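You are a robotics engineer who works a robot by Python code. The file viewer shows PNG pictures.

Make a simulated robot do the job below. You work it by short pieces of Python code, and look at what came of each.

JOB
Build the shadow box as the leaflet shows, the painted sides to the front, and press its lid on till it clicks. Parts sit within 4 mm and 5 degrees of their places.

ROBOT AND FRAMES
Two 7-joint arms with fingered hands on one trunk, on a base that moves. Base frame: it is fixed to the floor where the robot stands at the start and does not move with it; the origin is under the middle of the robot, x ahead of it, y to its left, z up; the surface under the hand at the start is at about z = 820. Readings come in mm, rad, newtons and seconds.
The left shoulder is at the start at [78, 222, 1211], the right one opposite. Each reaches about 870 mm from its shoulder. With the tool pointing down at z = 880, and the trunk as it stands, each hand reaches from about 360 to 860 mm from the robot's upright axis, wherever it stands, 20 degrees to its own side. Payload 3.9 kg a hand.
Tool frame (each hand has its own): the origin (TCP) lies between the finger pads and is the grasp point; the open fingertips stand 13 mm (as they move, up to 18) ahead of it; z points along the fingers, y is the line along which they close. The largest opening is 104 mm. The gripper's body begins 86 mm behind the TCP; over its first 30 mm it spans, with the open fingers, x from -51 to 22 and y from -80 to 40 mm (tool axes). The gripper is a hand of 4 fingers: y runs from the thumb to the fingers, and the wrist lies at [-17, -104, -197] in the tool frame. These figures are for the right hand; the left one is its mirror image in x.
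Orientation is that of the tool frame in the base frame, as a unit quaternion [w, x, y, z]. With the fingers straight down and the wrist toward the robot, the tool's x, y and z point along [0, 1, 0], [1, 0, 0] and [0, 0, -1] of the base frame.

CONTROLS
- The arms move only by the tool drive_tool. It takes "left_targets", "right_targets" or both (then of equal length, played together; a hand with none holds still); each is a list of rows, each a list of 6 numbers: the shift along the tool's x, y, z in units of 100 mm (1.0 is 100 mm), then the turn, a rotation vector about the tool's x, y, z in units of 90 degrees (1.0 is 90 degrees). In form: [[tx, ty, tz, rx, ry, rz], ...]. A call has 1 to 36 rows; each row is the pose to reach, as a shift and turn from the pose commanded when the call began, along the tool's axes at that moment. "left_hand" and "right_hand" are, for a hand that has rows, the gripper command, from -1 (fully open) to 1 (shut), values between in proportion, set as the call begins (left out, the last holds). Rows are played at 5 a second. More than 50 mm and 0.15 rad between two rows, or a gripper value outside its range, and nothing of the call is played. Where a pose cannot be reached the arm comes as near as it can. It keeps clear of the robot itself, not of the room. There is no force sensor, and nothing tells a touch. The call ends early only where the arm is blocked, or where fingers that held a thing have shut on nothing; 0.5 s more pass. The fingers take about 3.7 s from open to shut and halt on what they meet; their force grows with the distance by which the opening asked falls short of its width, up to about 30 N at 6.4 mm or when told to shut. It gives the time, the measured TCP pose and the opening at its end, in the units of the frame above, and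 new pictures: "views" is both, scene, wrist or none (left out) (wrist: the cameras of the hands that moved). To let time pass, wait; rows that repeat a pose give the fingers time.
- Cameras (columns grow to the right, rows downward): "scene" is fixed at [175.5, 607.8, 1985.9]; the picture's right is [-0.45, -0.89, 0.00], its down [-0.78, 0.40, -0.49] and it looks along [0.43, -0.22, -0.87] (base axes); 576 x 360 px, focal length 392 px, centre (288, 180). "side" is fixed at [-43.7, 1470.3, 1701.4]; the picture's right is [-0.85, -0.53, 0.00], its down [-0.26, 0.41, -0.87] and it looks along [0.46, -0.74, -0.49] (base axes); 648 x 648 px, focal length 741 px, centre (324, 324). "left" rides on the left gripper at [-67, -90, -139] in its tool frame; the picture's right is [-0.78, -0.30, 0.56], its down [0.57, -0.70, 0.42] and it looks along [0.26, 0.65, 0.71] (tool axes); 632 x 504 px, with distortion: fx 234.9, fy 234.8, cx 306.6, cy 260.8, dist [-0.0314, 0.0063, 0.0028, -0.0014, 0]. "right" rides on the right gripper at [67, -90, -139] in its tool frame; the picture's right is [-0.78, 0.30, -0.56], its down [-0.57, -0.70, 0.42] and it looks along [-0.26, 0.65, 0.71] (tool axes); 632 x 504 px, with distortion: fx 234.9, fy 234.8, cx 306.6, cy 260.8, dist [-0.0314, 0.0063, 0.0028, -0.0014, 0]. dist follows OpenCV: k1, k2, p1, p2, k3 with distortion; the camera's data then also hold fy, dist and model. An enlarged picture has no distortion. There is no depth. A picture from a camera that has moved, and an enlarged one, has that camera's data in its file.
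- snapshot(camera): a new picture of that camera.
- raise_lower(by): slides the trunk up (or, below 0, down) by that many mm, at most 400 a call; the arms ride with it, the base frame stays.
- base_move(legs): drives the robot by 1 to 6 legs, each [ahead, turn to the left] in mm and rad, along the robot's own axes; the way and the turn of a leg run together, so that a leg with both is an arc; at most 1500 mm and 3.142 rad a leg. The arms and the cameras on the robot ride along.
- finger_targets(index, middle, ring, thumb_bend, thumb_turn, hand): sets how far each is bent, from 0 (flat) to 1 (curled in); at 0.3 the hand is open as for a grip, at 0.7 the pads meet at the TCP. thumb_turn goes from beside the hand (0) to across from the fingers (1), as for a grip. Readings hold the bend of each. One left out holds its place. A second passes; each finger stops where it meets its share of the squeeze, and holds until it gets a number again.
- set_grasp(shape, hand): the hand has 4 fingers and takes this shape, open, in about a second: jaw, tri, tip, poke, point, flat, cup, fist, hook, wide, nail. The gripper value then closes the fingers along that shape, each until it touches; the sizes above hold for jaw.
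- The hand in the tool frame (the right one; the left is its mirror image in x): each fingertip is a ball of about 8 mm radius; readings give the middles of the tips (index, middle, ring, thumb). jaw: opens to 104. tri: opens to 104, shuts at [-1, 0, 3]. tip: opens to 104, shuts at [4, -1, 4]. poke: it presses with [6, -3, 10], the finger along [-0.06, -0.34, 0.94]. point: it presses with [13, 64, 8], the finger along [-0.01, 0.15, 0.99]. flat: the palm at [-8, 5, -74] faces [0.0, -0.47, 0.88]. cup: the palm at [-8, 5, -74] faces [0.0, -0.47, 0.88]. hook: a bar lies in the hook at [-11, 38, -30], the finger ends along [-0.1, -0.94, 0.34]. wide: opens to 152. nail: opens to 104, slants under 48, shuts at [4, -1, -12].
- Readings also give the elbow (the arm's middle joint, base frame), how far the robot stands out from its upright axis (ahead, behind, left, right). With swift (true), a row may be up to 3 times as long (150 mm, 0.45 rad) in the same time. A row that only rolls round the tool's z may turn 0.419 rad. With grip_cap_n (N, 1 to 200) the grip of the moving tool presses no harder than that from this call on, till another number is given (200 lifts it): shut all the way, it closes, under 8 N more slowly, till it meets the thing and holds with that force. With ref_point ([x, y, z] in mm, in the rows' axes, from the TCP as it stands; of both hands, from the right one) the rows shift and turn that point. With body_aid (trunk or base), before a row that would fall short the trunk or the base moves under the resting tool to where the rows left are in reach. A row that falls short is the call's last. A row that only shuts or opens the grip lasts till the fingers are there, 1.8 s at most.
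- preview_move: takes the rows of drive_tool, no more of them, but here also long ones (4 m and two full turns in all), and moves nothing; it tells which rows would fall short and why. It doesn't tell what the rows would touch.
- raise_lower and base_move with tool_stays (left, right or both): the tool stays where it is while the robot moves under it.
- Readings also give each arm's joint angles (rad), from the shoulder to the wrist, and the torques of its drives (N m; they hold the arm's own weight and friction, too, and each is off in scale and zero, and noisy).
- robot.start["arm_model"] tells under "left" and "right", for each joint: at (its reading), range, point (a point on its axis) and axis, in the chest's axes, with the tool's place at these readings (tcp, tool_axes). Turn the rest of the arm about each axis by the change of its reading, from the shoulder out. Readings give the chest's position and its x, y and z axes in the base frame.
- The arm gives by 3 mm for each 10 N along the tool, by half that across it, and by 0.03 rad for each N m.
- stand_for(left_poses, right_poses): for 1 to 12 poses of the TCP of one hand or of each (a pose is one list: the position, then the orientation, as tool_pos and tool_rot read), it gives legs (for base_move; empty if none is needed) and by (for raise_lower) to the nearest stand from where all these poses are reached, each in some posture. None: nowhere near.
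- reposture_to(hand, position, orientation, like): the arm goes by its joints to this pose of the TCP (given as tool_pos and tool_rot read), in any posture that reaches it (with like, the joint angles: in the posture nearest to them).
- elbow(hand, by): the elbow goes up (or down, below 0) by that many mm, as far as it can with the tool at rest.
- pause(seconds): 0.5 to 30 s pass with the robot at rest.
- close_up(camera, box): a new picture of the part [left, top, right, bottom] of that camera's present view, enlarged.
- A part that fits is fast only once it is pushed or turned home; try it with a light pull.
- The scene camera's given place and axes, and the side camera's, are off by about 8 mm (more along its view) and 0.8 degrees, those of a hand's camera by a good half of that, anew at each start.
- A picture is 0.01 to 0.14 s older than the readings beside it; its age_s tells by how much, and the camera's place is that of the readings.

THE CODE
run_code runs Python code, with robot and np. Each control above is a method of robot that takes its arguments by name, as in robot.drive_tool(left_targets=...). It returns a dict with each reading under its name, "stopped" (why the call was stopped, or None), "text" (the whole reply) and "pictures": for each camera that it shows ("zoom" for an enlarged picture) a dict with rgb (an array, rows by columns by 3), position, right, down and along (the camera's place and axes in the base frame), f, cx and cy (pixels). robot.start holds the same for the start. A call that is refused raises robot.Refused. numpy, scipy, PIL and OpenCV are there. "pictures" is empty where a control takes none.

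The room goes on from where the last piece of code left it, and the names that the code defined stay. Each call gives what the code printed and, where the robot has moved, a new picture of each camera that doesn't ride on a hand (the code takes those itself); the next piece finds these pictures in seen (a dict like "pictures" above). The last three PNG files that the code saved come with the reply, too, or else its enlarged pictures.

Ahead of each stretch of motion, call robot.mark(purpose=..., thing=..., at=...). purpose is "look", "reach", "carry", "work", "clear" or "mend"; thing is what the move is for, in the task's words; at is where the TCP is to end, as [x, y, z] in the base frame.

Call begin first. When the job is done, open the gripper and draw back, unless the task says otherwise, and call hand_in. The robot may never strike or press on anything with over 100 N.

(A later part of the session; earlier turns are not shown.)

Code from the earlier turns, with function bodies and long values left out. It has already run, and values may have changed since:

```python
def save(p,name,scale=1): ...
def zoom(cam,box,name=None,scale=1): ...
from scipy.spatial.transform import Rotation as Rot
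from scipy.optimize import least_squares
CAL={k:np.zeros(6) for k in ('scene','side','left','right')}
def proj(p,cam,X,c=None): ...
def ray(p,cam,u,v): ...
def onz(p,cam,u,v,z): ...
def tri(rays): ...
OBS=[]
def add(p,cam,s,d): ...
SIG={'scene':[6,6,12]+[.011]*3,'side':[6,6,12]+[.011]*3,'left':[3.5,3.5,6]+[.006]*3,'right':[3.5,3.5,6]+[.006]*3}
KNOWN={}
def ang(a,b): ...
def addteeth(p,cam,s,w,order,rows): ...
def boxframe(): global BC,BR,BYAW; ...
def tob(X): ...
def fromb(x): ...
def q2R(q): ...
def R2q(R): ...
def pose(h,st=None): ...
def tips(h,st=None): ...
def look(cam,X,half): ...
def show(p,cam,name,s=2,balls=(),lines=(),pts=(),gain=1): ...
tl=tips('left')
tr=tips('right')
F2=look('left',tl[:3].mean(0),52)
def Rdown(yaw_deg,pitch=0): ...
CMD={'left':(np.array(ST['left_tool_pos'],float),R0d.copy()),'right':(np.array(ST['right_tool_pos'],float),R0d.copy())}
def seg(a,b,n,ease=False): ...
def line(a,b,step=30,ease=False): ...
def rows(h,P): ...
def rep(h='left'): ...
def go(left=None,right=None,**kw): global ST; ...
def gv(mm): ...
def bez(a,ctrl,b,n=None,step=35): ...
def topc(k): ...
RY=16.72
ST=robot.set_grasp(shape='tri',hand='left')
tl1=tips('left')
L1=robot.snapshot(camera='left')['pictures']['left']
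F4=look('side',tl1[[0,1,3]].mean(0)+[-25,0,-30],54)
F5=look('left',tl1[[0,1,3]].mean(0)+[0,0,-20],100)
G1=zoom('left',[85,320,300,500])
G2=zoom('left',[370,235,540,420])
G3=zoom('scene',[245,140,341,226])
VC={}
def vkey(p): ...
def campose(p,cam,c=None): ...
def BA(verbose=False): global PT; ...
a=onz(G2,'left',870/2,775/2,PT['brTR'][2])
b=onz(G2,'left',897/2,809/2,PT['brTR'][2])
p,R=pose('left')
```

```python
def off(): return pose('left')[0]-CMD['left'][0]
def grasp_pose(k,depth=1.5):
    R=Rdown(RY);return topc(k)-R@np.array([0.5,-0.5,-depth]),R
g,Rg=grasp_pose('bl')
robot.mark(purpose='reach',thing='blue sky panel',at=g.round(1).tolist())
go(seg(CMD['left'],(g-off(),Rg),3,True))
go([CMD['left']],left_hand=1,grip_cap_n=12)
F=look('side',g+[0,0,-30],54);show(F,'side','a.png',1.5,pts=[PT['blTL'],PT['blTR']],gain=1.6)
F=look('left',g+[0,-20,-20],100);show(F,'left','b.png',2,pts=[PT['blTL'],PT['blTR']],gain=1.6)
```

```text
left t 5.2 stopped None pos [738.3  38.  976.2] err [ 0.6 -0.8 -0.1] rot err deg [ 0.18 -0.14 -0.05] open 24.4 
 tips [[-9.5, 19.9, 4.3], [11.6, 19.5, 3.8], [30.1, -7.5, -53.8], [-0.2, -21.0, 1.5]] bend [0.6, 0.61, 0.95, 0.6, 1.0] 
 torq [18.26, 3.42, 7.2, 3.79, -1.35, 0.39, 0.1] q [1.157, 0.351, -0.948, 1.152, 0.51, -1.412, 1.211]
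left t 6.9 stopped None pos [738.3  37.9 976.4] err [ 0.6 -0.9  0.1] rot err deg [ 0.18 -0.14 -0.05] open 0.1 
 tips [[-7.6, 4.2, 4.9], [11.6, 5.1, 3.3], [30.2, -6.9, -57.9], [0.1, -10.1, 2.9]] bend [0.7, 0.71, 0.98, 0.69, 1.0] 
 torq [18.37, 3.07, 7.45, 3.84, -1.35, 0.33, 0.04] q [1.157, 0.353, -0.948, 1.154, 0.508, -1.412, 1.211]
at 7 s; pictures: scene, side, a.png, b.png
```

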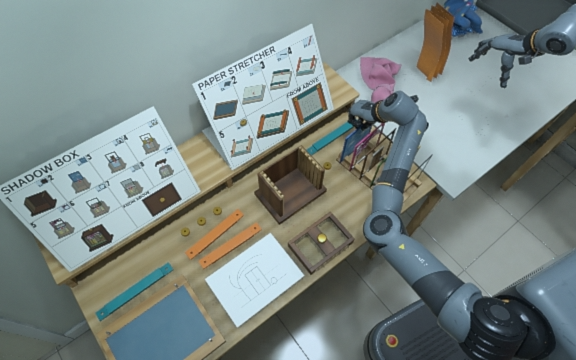

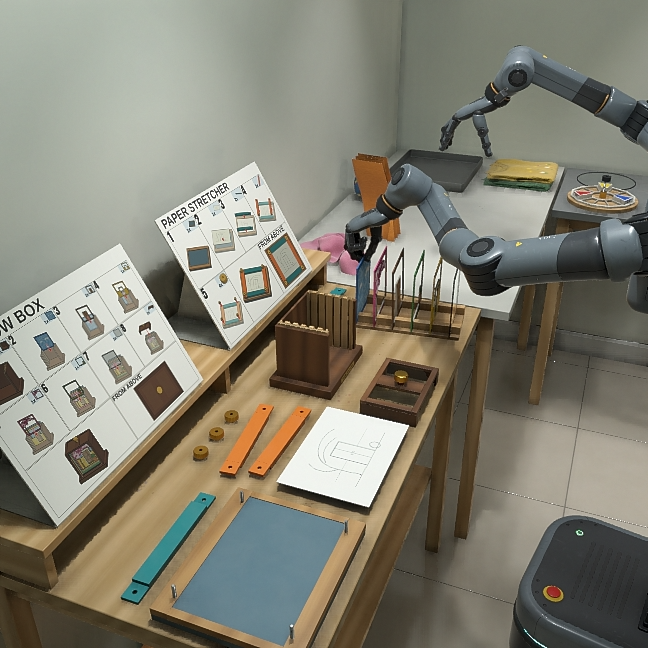

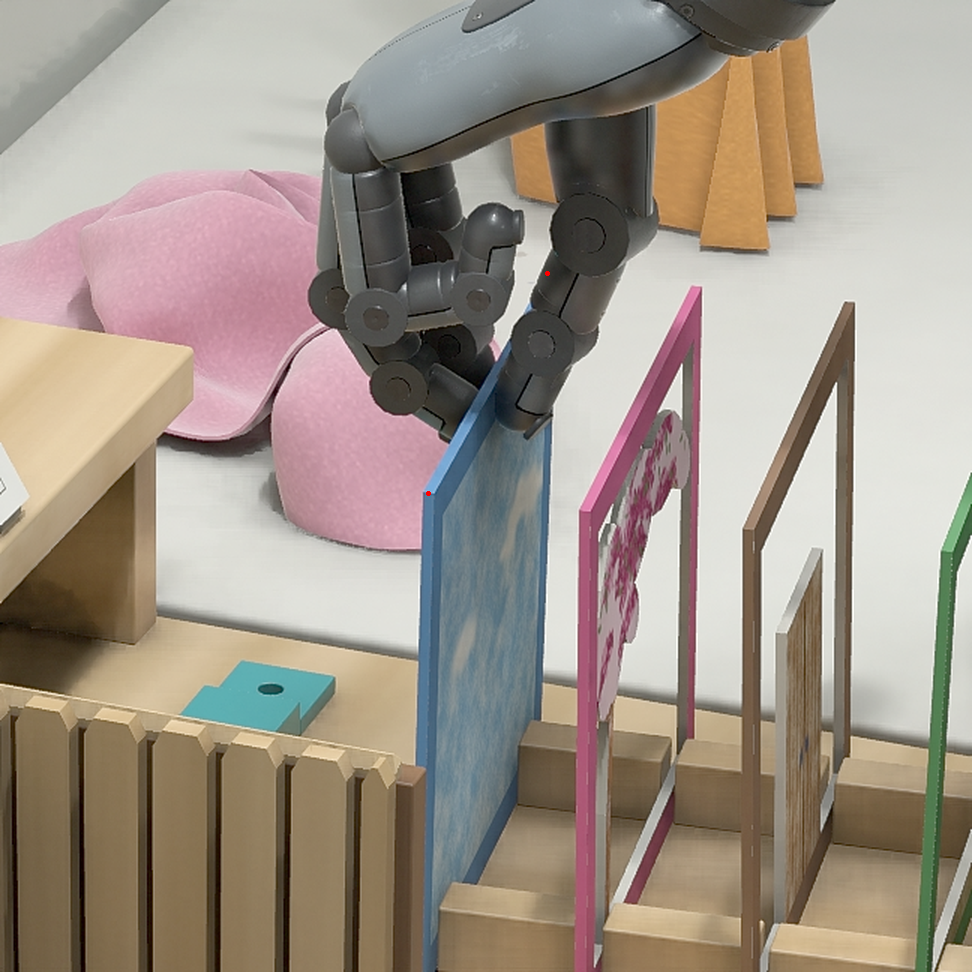

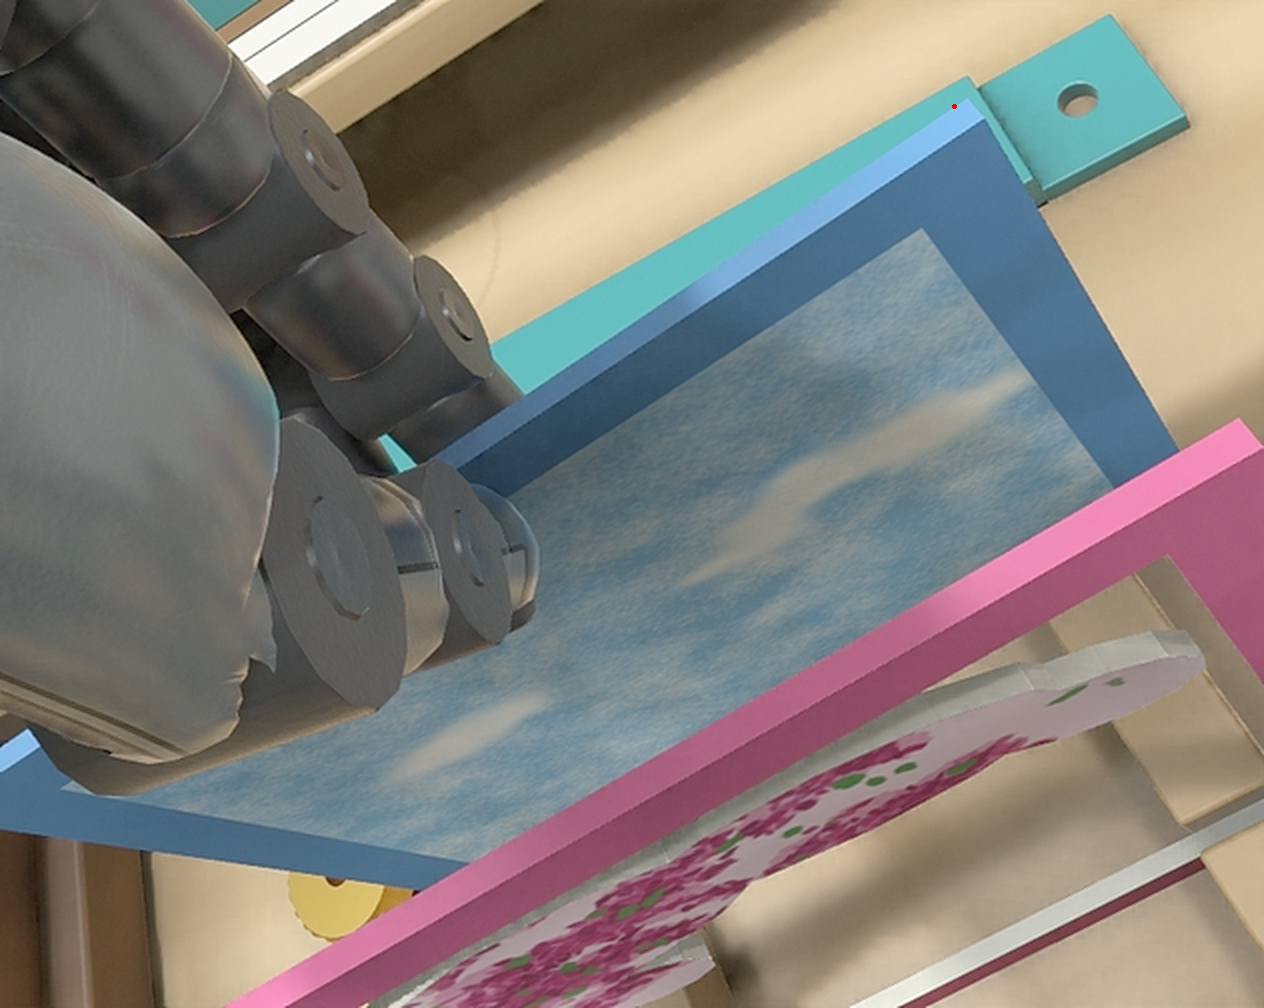

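```python
def poly(a,via,b,rad=60,step=32,n=None,rot=(0.0,1.0),ease=0.6):
    W=[np.array(a[0],float)]+[np.array(v,float) for v in via]+[np.array(b[0],float)];B=[W[0]]
    rad=rad if isinstance(rad,(list,tuple)) else [rad]*len(via)
    for i in range(1,len(W)-1):
        d0=W[i-1]-W[i];d1=W[i+1]-W[i];l0=np.linalg.norm(d0);l1=np.linalg.norm(d1)
        p0=W[i]+d0/l0*min(rad[i-1],l0*(1 if i==1 else .5));p1=W[i]+d1/l1*min(rad[i-1],l1*(1 if i==len(W)-2 else .5))
        B+= [(1-t)**2*p0+2*t*(1-t)*W[i]+t*t*p1 for t in np.linspace(0,1,30)]
    B=np.array(B+[W[-1]]);s=np.r_[0,np.cumsum(np.linalg.norm(np.diff(B,axis=0),axis=1)+1e-9)]
    n=n or int(np.ceil(s[-1]/step));u=np.arange(1,n+1)/n;u=(1-ease)*u+ease*(3*u**2-2*u**3)
    rv=Rot.from_matrix(a[1].T@b[1]).as_rotvec()
    return [(np.array([np.interp(x*s[-1],s,B[:,k]) for k in range(3)]),a[1]@Rot.from_rotvec(rv*np.clip((x-rot[0])/(rot[1]-rot[0]),0,1)).as_matrix()) for x in u]
SLOT=dict(bl=45,br=27,ye=9,pi=-9,gr=-27,gl=-45)
Rb=Rdown(np.degrees(BYAW))
hov=fromb([45,0,BC[2]+10+148.5])-Rb@np.array([-1,-2.3,-1.7])
robot.mark(purpose='carry',thing='blue sky panel',at=hov.round(1).tolist())
c=CMD['left'][0]
P=poly(CMD['left'],[c+[0,0,172],hov+[0,0,20]],(hov,Rb),rad=[80,50],step=28,rot=(0.3,0.9),ease=0.8)
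print(np.array([p for p,_ in P]).round())
go(P)
def panel_model(p,R,c=(0,-2.3,-1.7),W=148.6,H=148.6):
    return np.array([p+R@(np.array(c)+[x,0,z]) for x,z in [(W/2,0),(-W/2,0),(-W/2,H),(W/2,H)]])
def teeth(): return [PT[n] for n in PT if n[0]=='t']
def views(sx,zc=None):
    global VS,VL,VT
    p,R=pose('left');M=panel_model(p,R)
    VS=look('side',fromb([sx,0,p[2]-85]),66);show(VS,'side','a.png',2,pts=list(M)+teeth(),gain=1.3)
    VL=look('left',p+R@[0,0,45],125);show(VL,'left','b.png',2,pts=list(M)+teeth(),gain=1.3)
    VT=look('left',fromb([sx,0,975]),70);show(VT,'left','c.png',2,pts=list(M)+teeth(),gain=1.3)
    print('TL TR BR BL\n',proj(VS,'side',M).round(1)*2,'\n',proj(VL,'left',M).round(1)*2,'\n',proj(VT,'left',M).round(1)*2)
views(45)
```

```text
[[ 738.   39.  986.]
 [ 738.   39. 1002.]
 [ 738.   39. 1024.]
 [ 738.   39. 1052.]
 [ 738.   40. 1084.]
 [ 738.   50. 1116.]
 [ 738.   77. 1140.]
 [ 739.  113. 1148.]
 [ 739.  151. 1148.]
 [ 740.  187. 1148.]
 [ 740.  222. 1147.]
 [ 741.  254. 1147.]
 [ 741.  281. 1147.]
 [ 742.  303. 1144.]
 [ 742.  317. 1135.]
 [ 742.  320. 1127.]]
left t 10.6 stopped None pos [ 742.5  319.3 1128.1] err [ 0.5 -1.   1.2] rot err deg [-0.18  0.15  0.21] open 0.1 
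 tips [[-7.2, 3.7, 3.5], [11.6, 5.1, 3.3], [30.7, -5.5, -64.2], [0.1, -10.1, 2.9]] bend [0.7, 0.71, 1.0, 0.69, 1.0] 
 torq [18.19, 6.44, 7.71, 3.27, -1.17, 0.66, 0.13] q [1.107, 0.869, -0.553, 1.297, 0.84, -1.456, 0.592]
TL TR BR BL
 [[ 487.   400.4]
 [ 777.6  138.2]
 [ 788.2  764.4]
 [ 512.4 1064. ]] 
 [[ 105.4  684.6]
 [ 938.8  121.8]
 [1134.   442.2]
 [ 583.   753.8]] 
 [[-698.2  624. ]
 [ 789.2 -380.4]
 [1137.8  191.4]
 [ 154.4  747.6]]
at 11 s; pictures: scene, side, a.png, b.png, c.png
```

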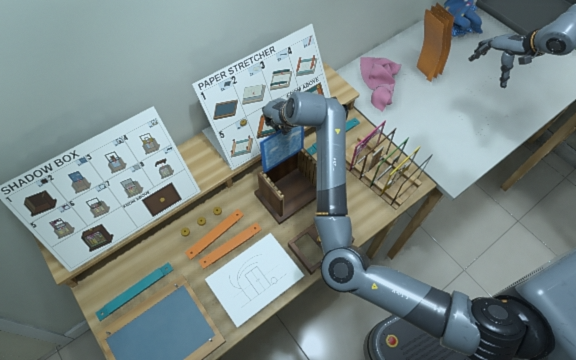

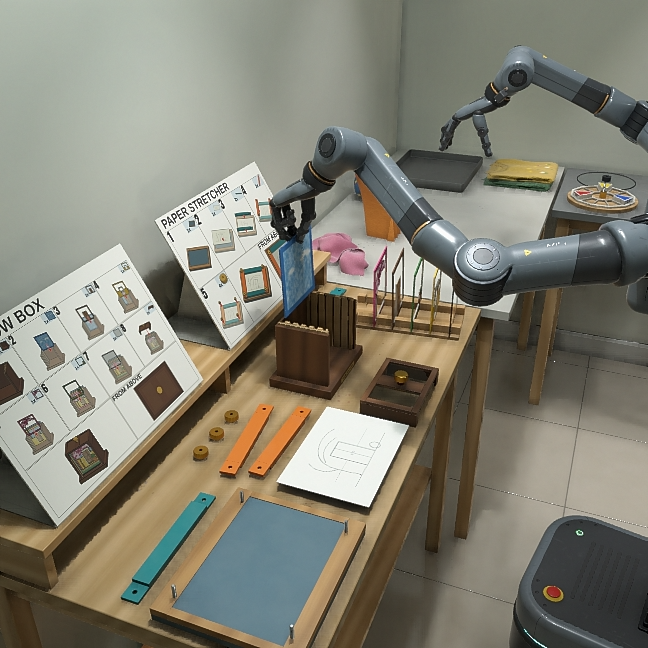

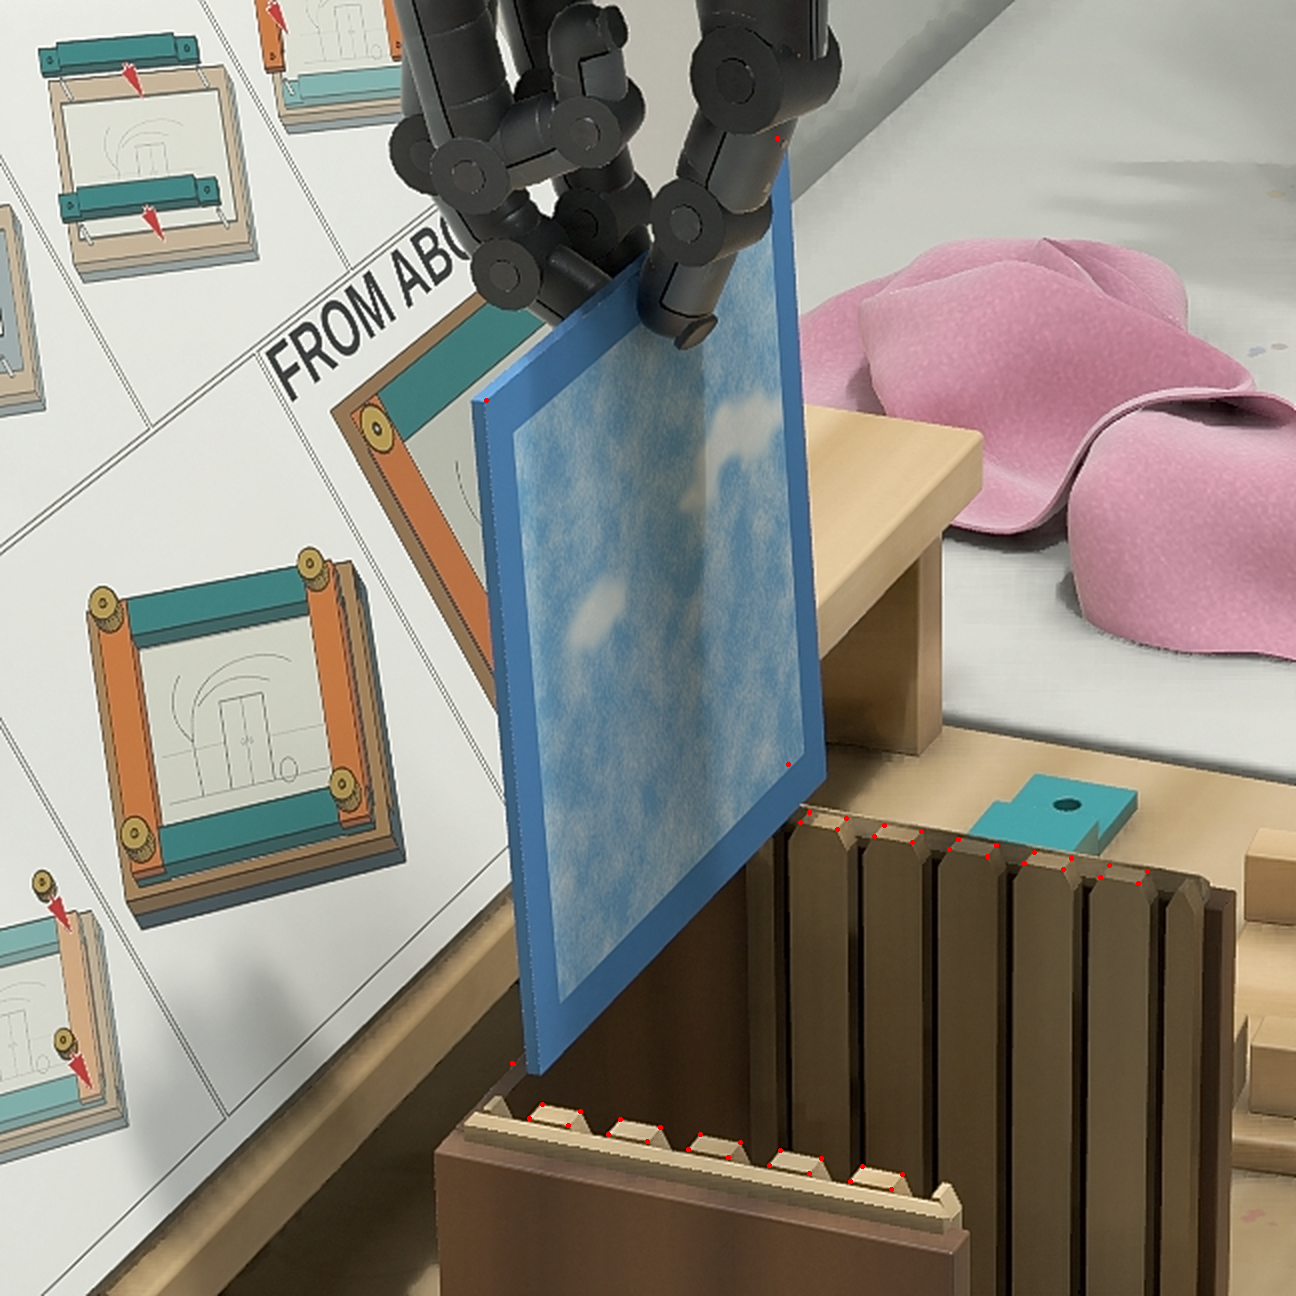

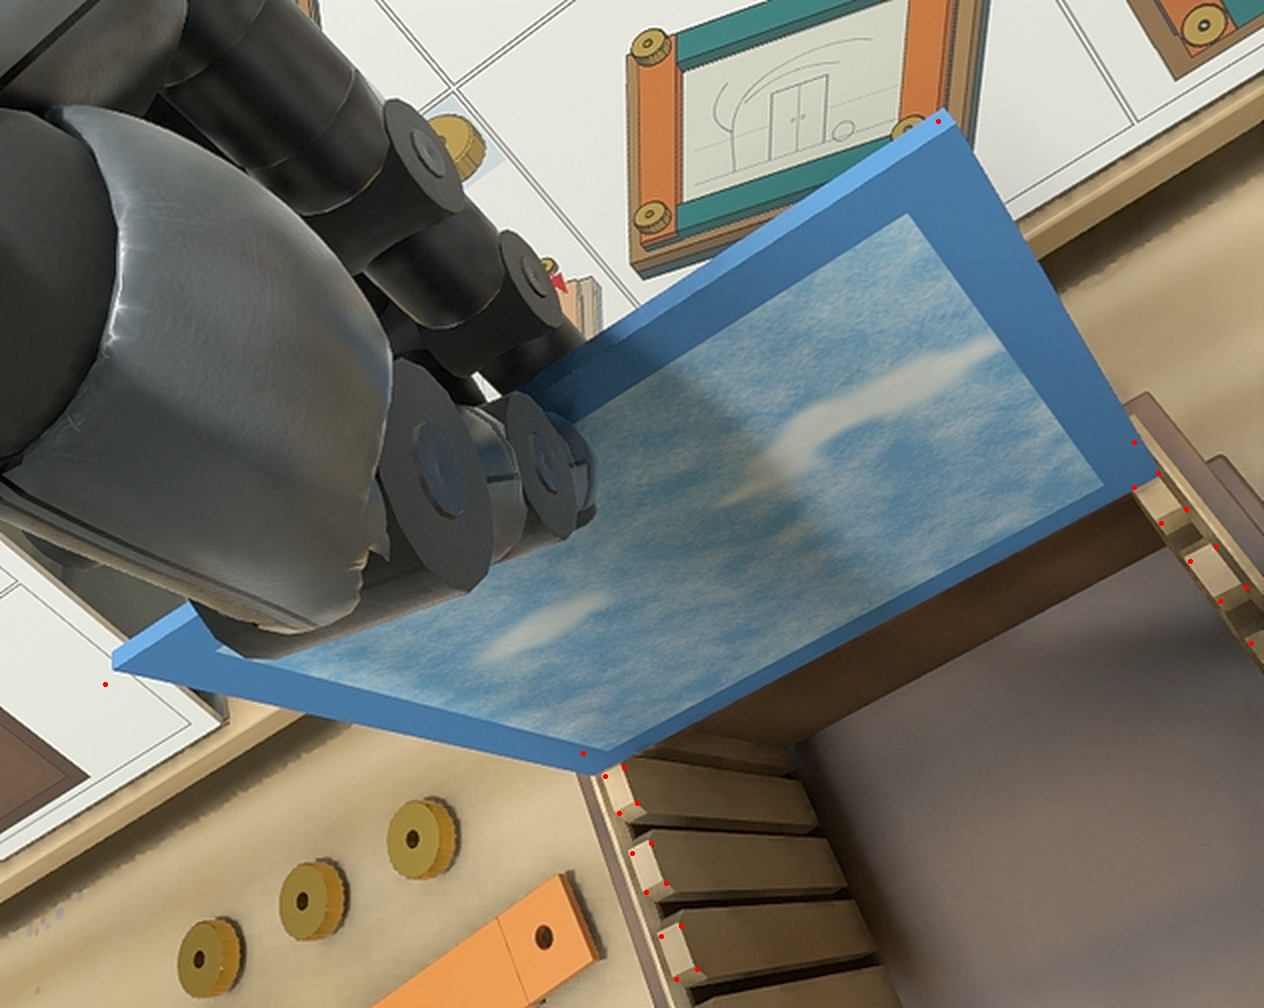

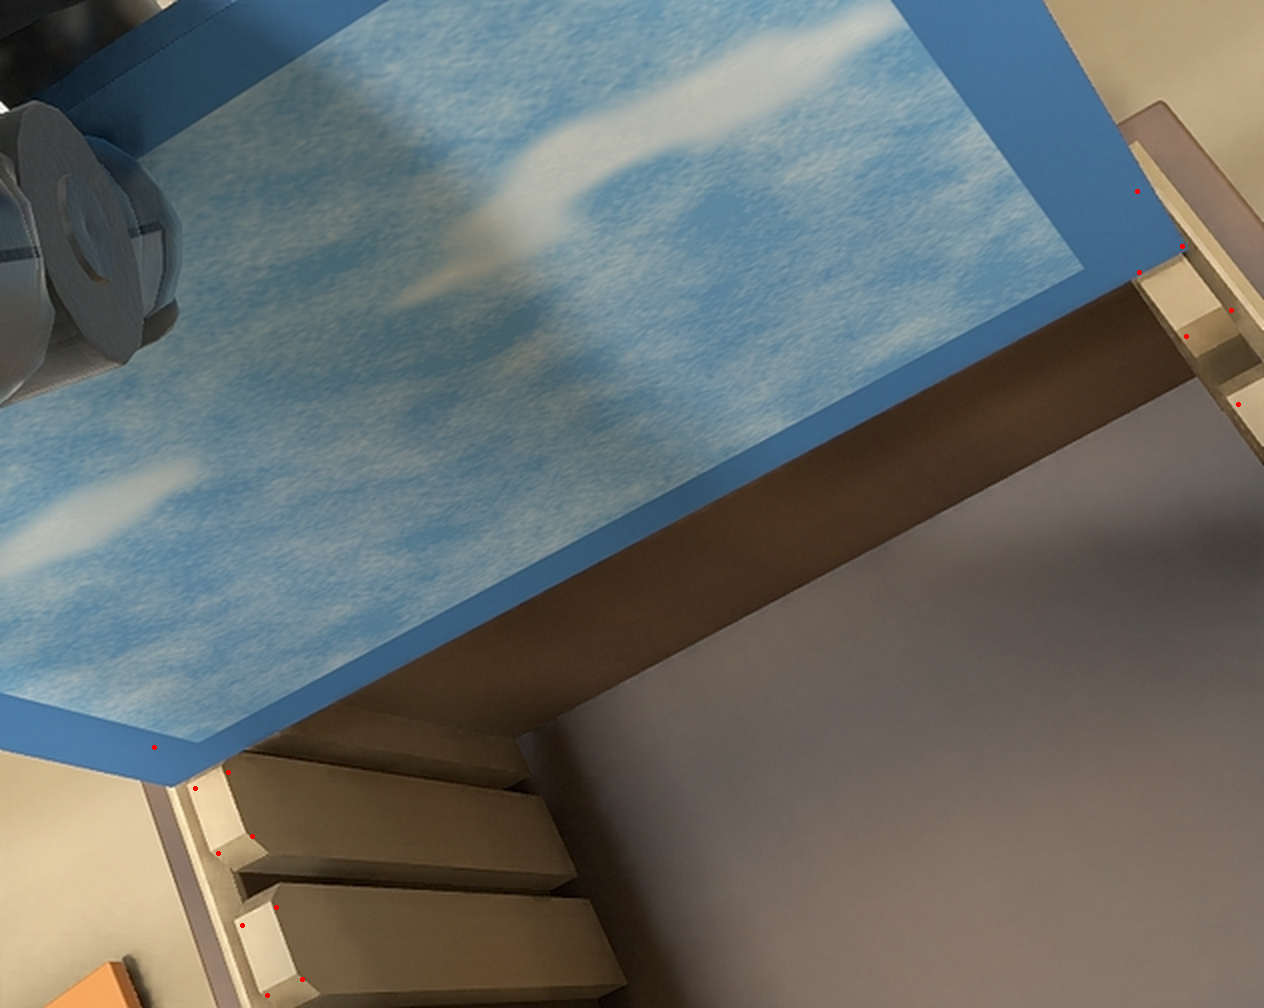

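```python
VB=look('left',fromb([-8,-8,970]),100);show(VB,'left','a.png',2,gain=1.3)
VC_=look('scene',fromb([45,0,1030]),56);show(VC_,'scene','b.png',2.5,gain=1.3)
for n in PT:
    if n[0]=='t' and n[2] in '35' or n[0]=='w': print(n,(proj(VB,'left',PT[n])[0]*2).round())
```

```text
tL3ib [211. 600.]
tL3if [231. 654.]
tL3ob [185. 613.]
tL3of [204. 666.]
tL5ib [296. 832.]
tL5if [319. 897.]
tL5ob [267. 845.]
tL5of [290. 909.]
tR3ib [912. 253.]
tR3if [952. 306.]
tR3ob [946. 233.]
tR3of [987. 288.]
tR5ib [1087.  485.]
tR5if [1138.  551.]
tR5ob [1126.  467.]
tR5of [1178.  533.]
wLB [ 67. 360.]
wLF [ 305. 1051.]
wLFb [512. 911.]
wRB [793. -52.]
wRF [1357.  643.]
at 11 s; pictures: a.png, b.png
```

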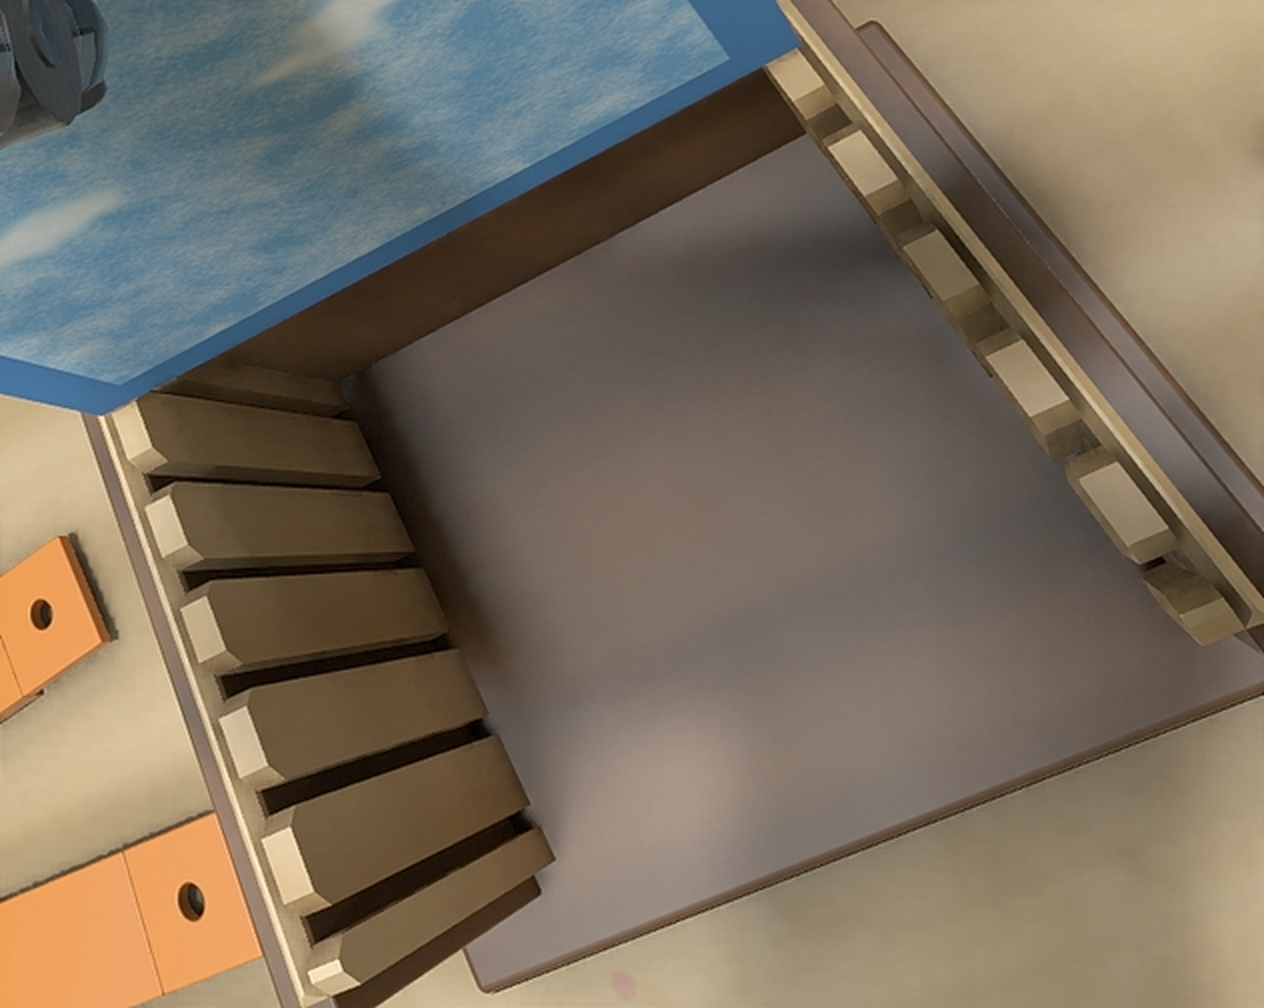

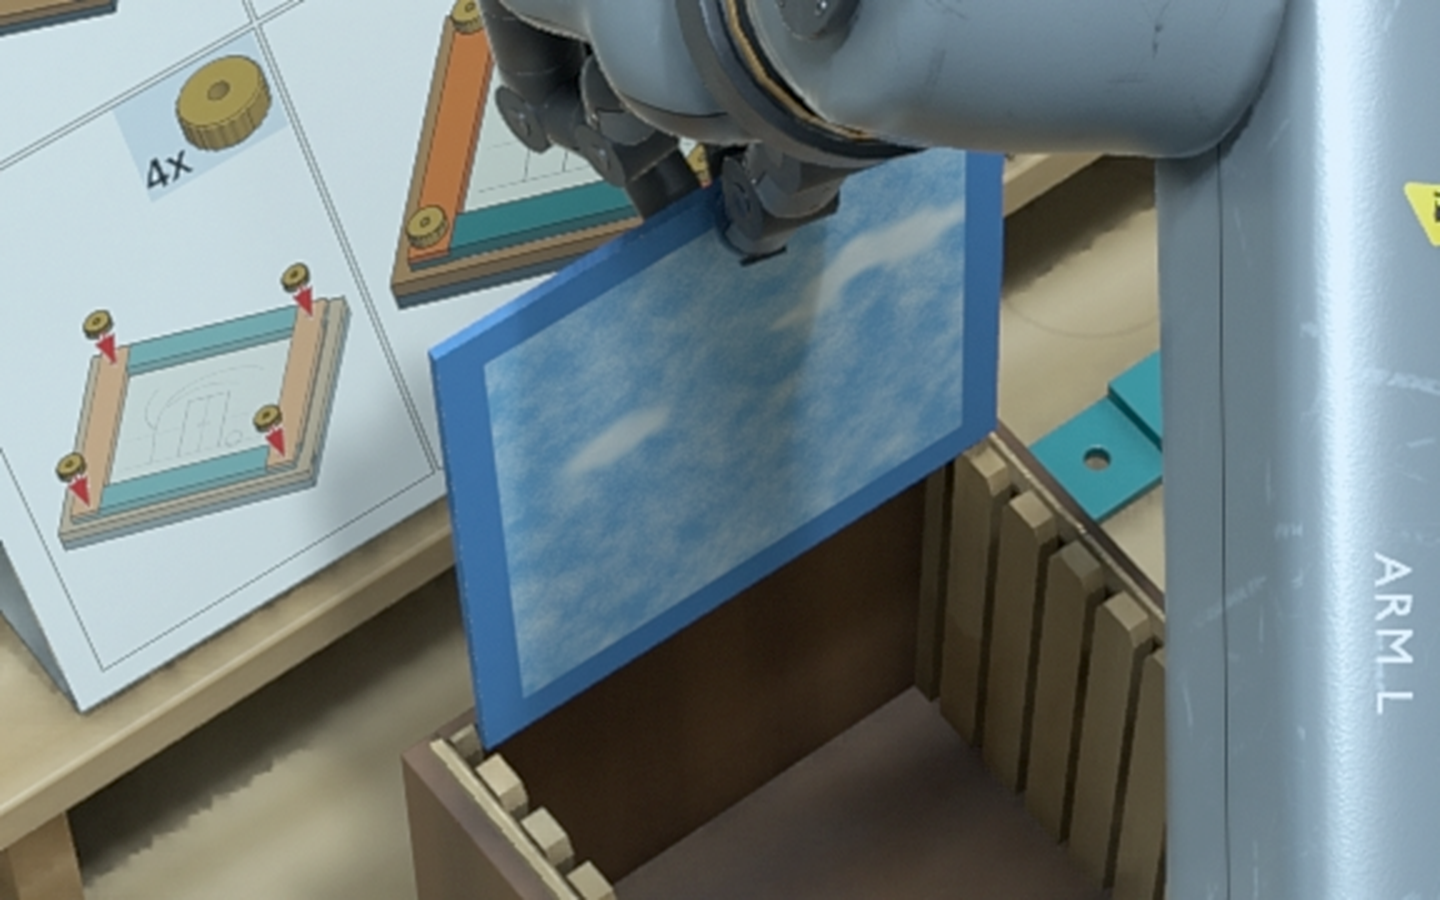

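```python
addteeth(VB,'left',2,'L',['ib','if','ob','of'],[[(134,401),(152,446),(111,412),(128,458)],[(169,495),(187,544),(145,507),(163,556)],[(206,596),(226,649),(181,608),(200,662)],[(247,707),(268,765),(220,718),(241,777)],[(291,827),(314,891),(262,840),(285,904)]])
addteeth(VB,'left',2,'R',['ib','if','ob','of'],[[None,(794,100),None,(825,82)],[(830,149),(867,198),(862,131),(899,180)],[(905,250),(946,303),(939,232),(980,285)],[(987,359),(1032,417),(1023,341),(1069,399)],[(1078,480),(1128,545),(1117,462),(1168,527)]])
add(VS,'side',2,dict(hTL=(485,403),hBL=(540,1075),hBR=(827,777)))
add(VL,'left',2,dict(hTL=(113,668),hBR=(1160,476),hBL=(594,775)))
add(VT,'left',2,dict(hBR=(1186,250),hBL=(172,787)))
add(VC_,'scene',2.5,dict(hTL=(436,359),hBL=(487,751),hBR=(996,430)))
BA();boxframe()
for n in ('hTL','hBL','hBR'): print(n,tob(PT[n]).round(1))
print(np.linalg.norm(PT['hTL']-PT['hBL']),np.linalg.norm(PT['hBR']-PT['hBL']))
print([tob(PT[n]).round(1) for n in ('tL3ob','tR3ob','tL3ib','tL1ib','tL5if','wLFb')])
def fitpanel(obs,W=148.4,H=148.4,T=3.0):
    # panel frame: x back, y left, z up, origin bottom centre
    C=dict(TL=[-T/2,W/2,H],TR=[-T/2,-W/2,H],BL=[-T/2,W/2,0],BR=[-T/2,-W/2,0],TLb=[T/2,W/2,H],TRb=[T/2,-W/2,H],BLb=[T/2,W/2,0])
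    def res(x):
        R=BR@Rot.from_rotvec(x[3:]).as_matrix();r=[]
        for p,cam,s,d in obs:
            for n,uv in d.items(): r+=list(proj(p,cam,fromb(x[:3])+R@C[n])[0]-np.array(uv)/s)
        return r
    s=least_squares(res,np.r_[tob(pose('left')[0])-[0,0,147],0,0,0],x_scale=[1,1,1,.01,.01,.01])
    R=BR@Rot.from_rotvec(s.x[3:]).as_matrix();o=fromb(s.x[:3])
    print('foot (box frame)',s.x[:3].round(2),'rot deg',np.degrees(s.x[3:]).round(2),'res',np.round(s.fun,1))
    p,Rt=pose('left');print('top in tool',(Rt.T@(o+R@[0,0,H]-p)).round(1),'foot in tool',(Rt.T@(o-p)).round(1))
    return o,R
PP=fitpanel([(VS,'side',2,dict(TL=(485,403),BL=(540,1075),BR=(827,777))),(VL,'left',2,dict(TL=(113,668),TR=(958,122),BR=(1160,476),BL=(594,775))),(VC_,'scene',2.5,dict(TL=(436,359),BL=(487,751),BR=(996,430)))])
```

```text
scene [ 2.1 -3.3 -4.8] [-0.26  0.75  0.27]
side [-1.8 -2.7  3.9] [-0.01  0.28  0.36]
left [1.3 1.1 8.9] [0.02 0.38 0.14]
right [-0.6 -2.2 -5.5] [ 0.01 -0.04 -0.02]
0 [-0.1  0.1 -0. ] [ 0.01 -0.01  0.1 ]
1 [-0.1 -0.2  0.1] [ 0.03 -0.03 -0.08]
2 [ 0.2  0.  -0.1] [-0.04  0.05 -0.01]
0.3342560553633218 [(2.3, 'wRF', 'left'), (1.7, 'piBL', 'left'), (1.4, 'lidFL', 'scene'), (1.4, 'blTR', 'right'), (1.1, 'yeTL', 'scene'), (1.0, 'wRF', 'left'), (1.0, 'wLF', 'scene'), (0.9, 'wRF', 'side')]
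box [695.56 311.41 969.99] 9.91 [-25.  143.   -0.1]
hTL [  46.5   72.5 1128.6]
hBL [ 38.6  73.4 979.2]
hBR [ 36.4 -75.7 979.5]
149.5513187840451 149.07243150333068
[array([  4.5,  75.6, 969.8]), array([  4.5, -75.5, 970. ]), array([  4.4,  69.6, 970.2]), array([ 40.2,  69.7, 970.1]), array([-40.4,  69.5, 970.1]), array([-57.6,  84.7, 842.7])]
foot (box frame) [ 38.85  -1.28 979.68] rot deg [ 0.31  3.2  -0.72] res [-0.1 -0.6  1.3 -2.1 -0.6  0.2  2.1 -0.6 -1.4  1.8 -0.  -0.  -0.4  0.4  0.3 -0.1  0.6 -1.4 -0.7  0.3]
top in tool [-1.8 -0.5  0.3] foot in tool [ -0.6  -8.3 148.4]
at 11 s; pictures: none, as the robot has not moved
```

```python
fitpanel.__defaults__=(149.1,149.4,3.0)
PP=fitpanel([(VS,'side',2,dict(TL=(485,403),BL=(540,1075),BR=(827,777))),(VL,'left',2,dict(TL=(113,668),TR=(958,122),BR=(1160,476),BL=(594,775))),(VC_,'scene',2.5,dict(TL=(436,359),BL=(487,751),BR=(996,430)))])
def aim(PP,sx,z,y=0):
    o,R=PP;p,Rt=pose('left');dR=BR@R.T
    pn=fromb([sx,y,z])+dR@(p-o)
    return (pn-off(),dR@CMD['left'][1])
A=aim(PP,45,BC[2]+2)
robot.mark(purpose='carry',thing='blue sky panel',at=A[0].round(1).tolist())
go(seg(CMD['left'],A,2))
def views(sx):
    global VS,VL
    p,R=pose('left')
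    VS=look('side',fromb([sx,0,p[2]-85]),66);show(VS,'side','a.png',2,pts=teeth(),gain=1.3)
    VL=look('left',p+R@[0,-8,55],132);show(VL,'left','b.png',2,pts=teeth(),gain=1.3)
views(45)
```

```text
foot (box frame) [ 39.05  -1.42 979.05] rot deg [ 0.24  3.05 -0.74] res [-0.3 -0.9  0.6 -0.4 -0.5  0.8  0.5  0.2 -0.5  0.7  1.  -0.6 -0.2  0.2 -0.3  0.1  0.1 -0.9 -0.3  0.2]
top in tool [-1.8 -0.6 -0.1] foot in tool [ -0.7  -8.1 149.1]
left t 11.2 stopped None pos [ 739.1  322.2 1121.1] err [-0.5  0.1  1. ] rot err deg [ 0.06 -0.09  0.04] open 0.1 
 tips [[-7.2, 3.7, 3.5], [11.6, 5.1, 3.3], [30.7, -5.5, -64.2], [0.1, -10.1, 2.9]] bend [0.7, 0.71, 1.0, 0.69, 1.0] 
 torq [17.43, 7.47, 8.81, 3.36, -1.22, 0.81, 0.1] q [1.04, 0.909, -0.553, 1.391, 0.808, -1.403, 0.649]
at 11 s; pictures: scene, side, a.png, b.png
```

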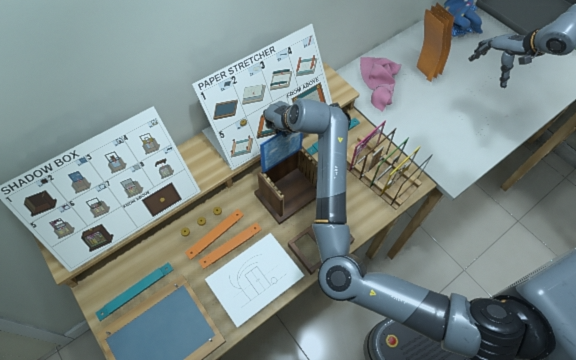

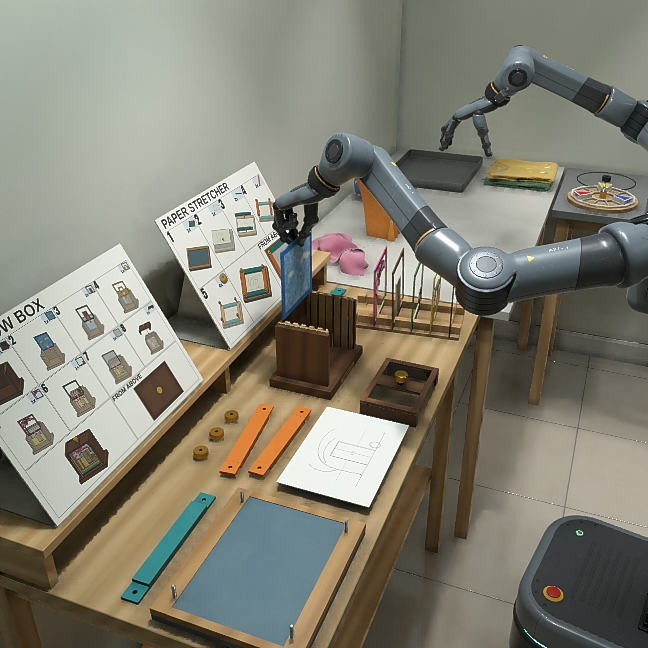

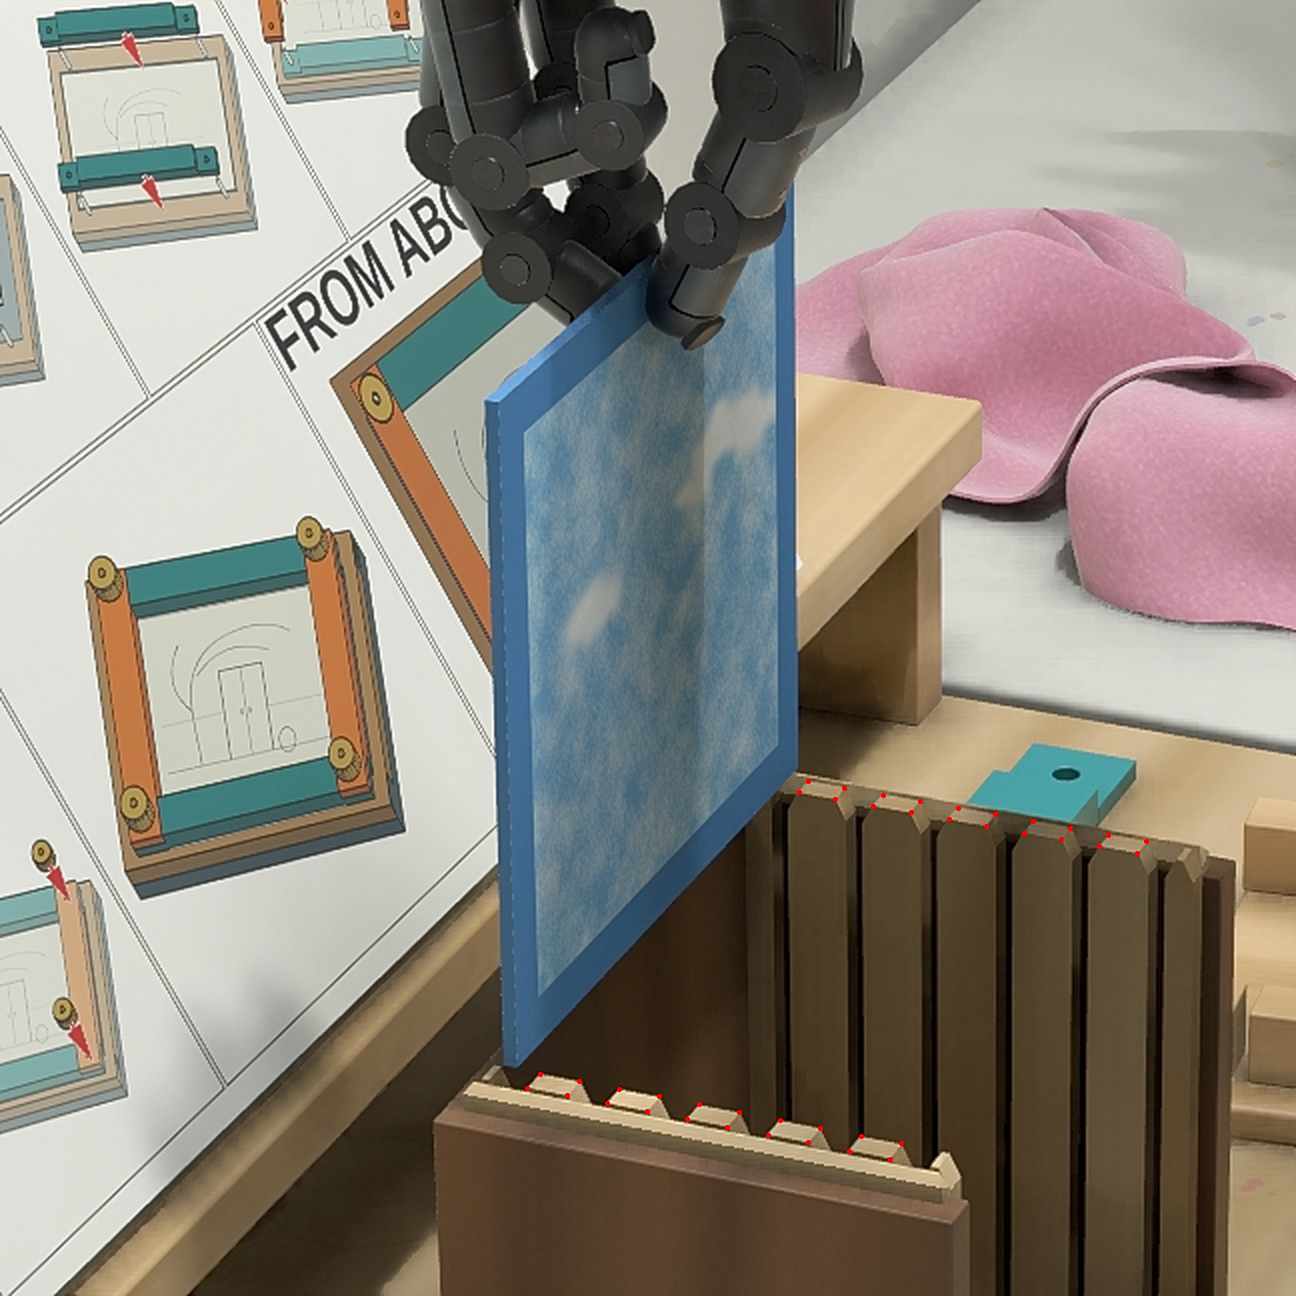

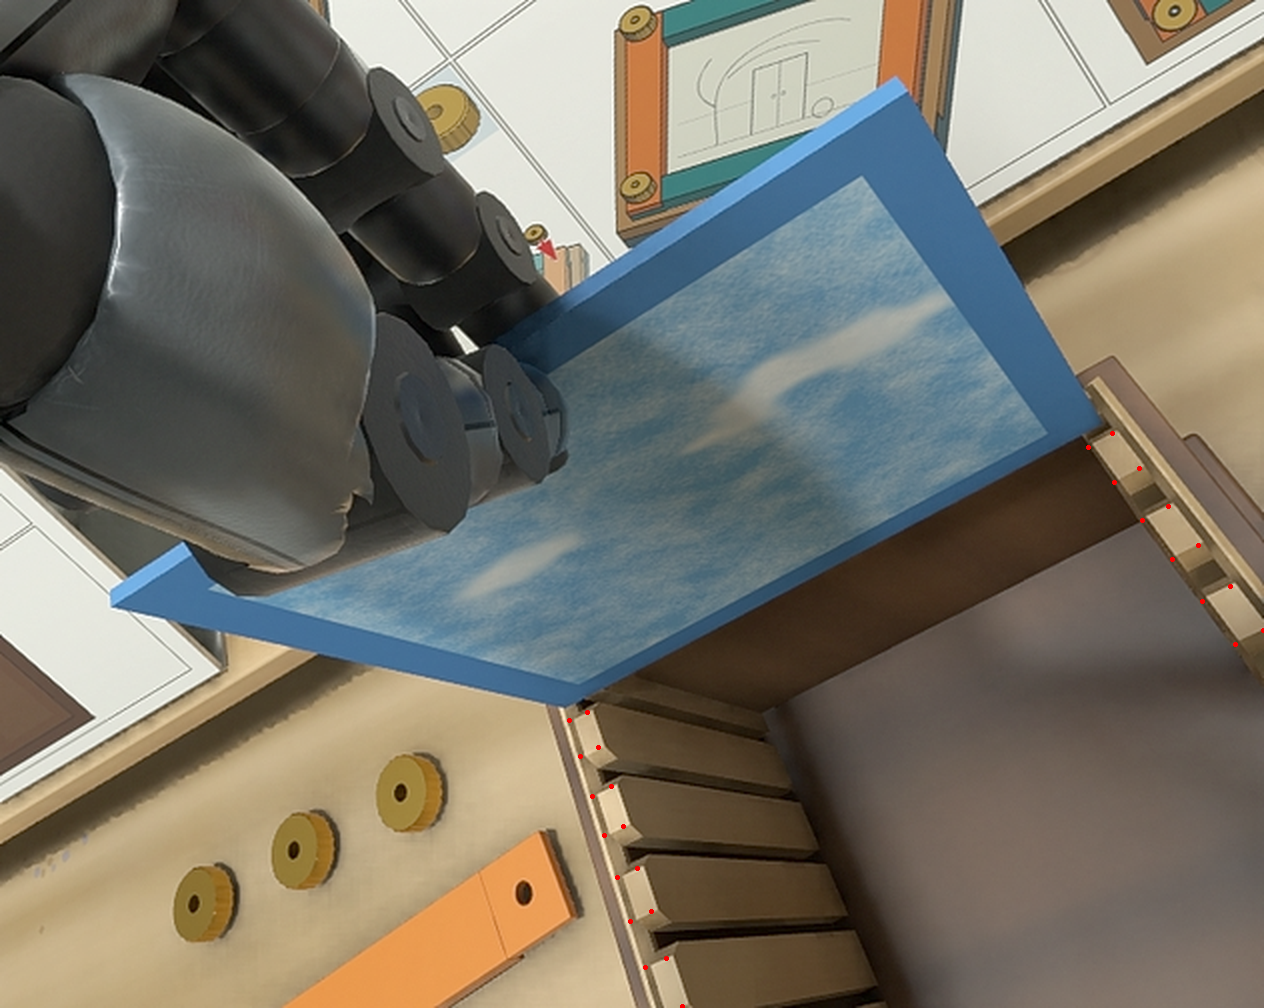

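```python
PP=fitpanel([(VS,'side',2,dict(TL=(497,403),BL=(517,1067),BR=(798,768))),(VL,'left',2,dict(TL=(111,607),TR=(908,91),BR=(1101,426),BL=(568,707)))])
```

```text
foot (box frame) [ 44.36  -0.5  972.89] rot deg [ 0.07 -0.41 -0.38] res [ 1.9  1.4  0.5  0.9  0.8  1.  -1.4 -1.3 -0.2 -0.3  1.1 -1.4 -2.  -0.7]
top in tool [-3.8 -1.5 -1.3] foot in tool [ -3.1  -8.6 148. ]
at 11 s; pictures: none, as the robot has not moved
```

```python
c,Rc=CMD['left'];d=BR@[0.6,0.5,0];z0=PP[0][2]
robot.mark(purpose='carry',thing='blue sky panel',at=(pose('left')[0]+d+[0,0,843-z0]).round(1).tolist())
go([(c+d-[0,0,dz],Rc) for dz in (4,9,15,24,36,50)])
views(45)
```

```text
left t 12.8 stopped None pos [ 742.   322.8 1069.9] err [ 1.9  0.1 -0.2] rot err deg [ 0.06 -0.09  0.04] open 0.1 
 tips [[-7.2, 3.7, 3.5], [11.6, 5.1, 3.3], [30.1, -3.3, -63.7], [0.1, -10.1, 2.9]] bend [0.7, 0.71, 1.0, 0.69, 1.0] 
 torq [17.14, 6.97, 8.5, 3.22, -1.22, 0.79, 0.1] q [0.949, 0.892, -0.565, 1.405, 0.761, -1.323, 0.672]
at 13 s; pictures: scene, side, a.png, b.png
```

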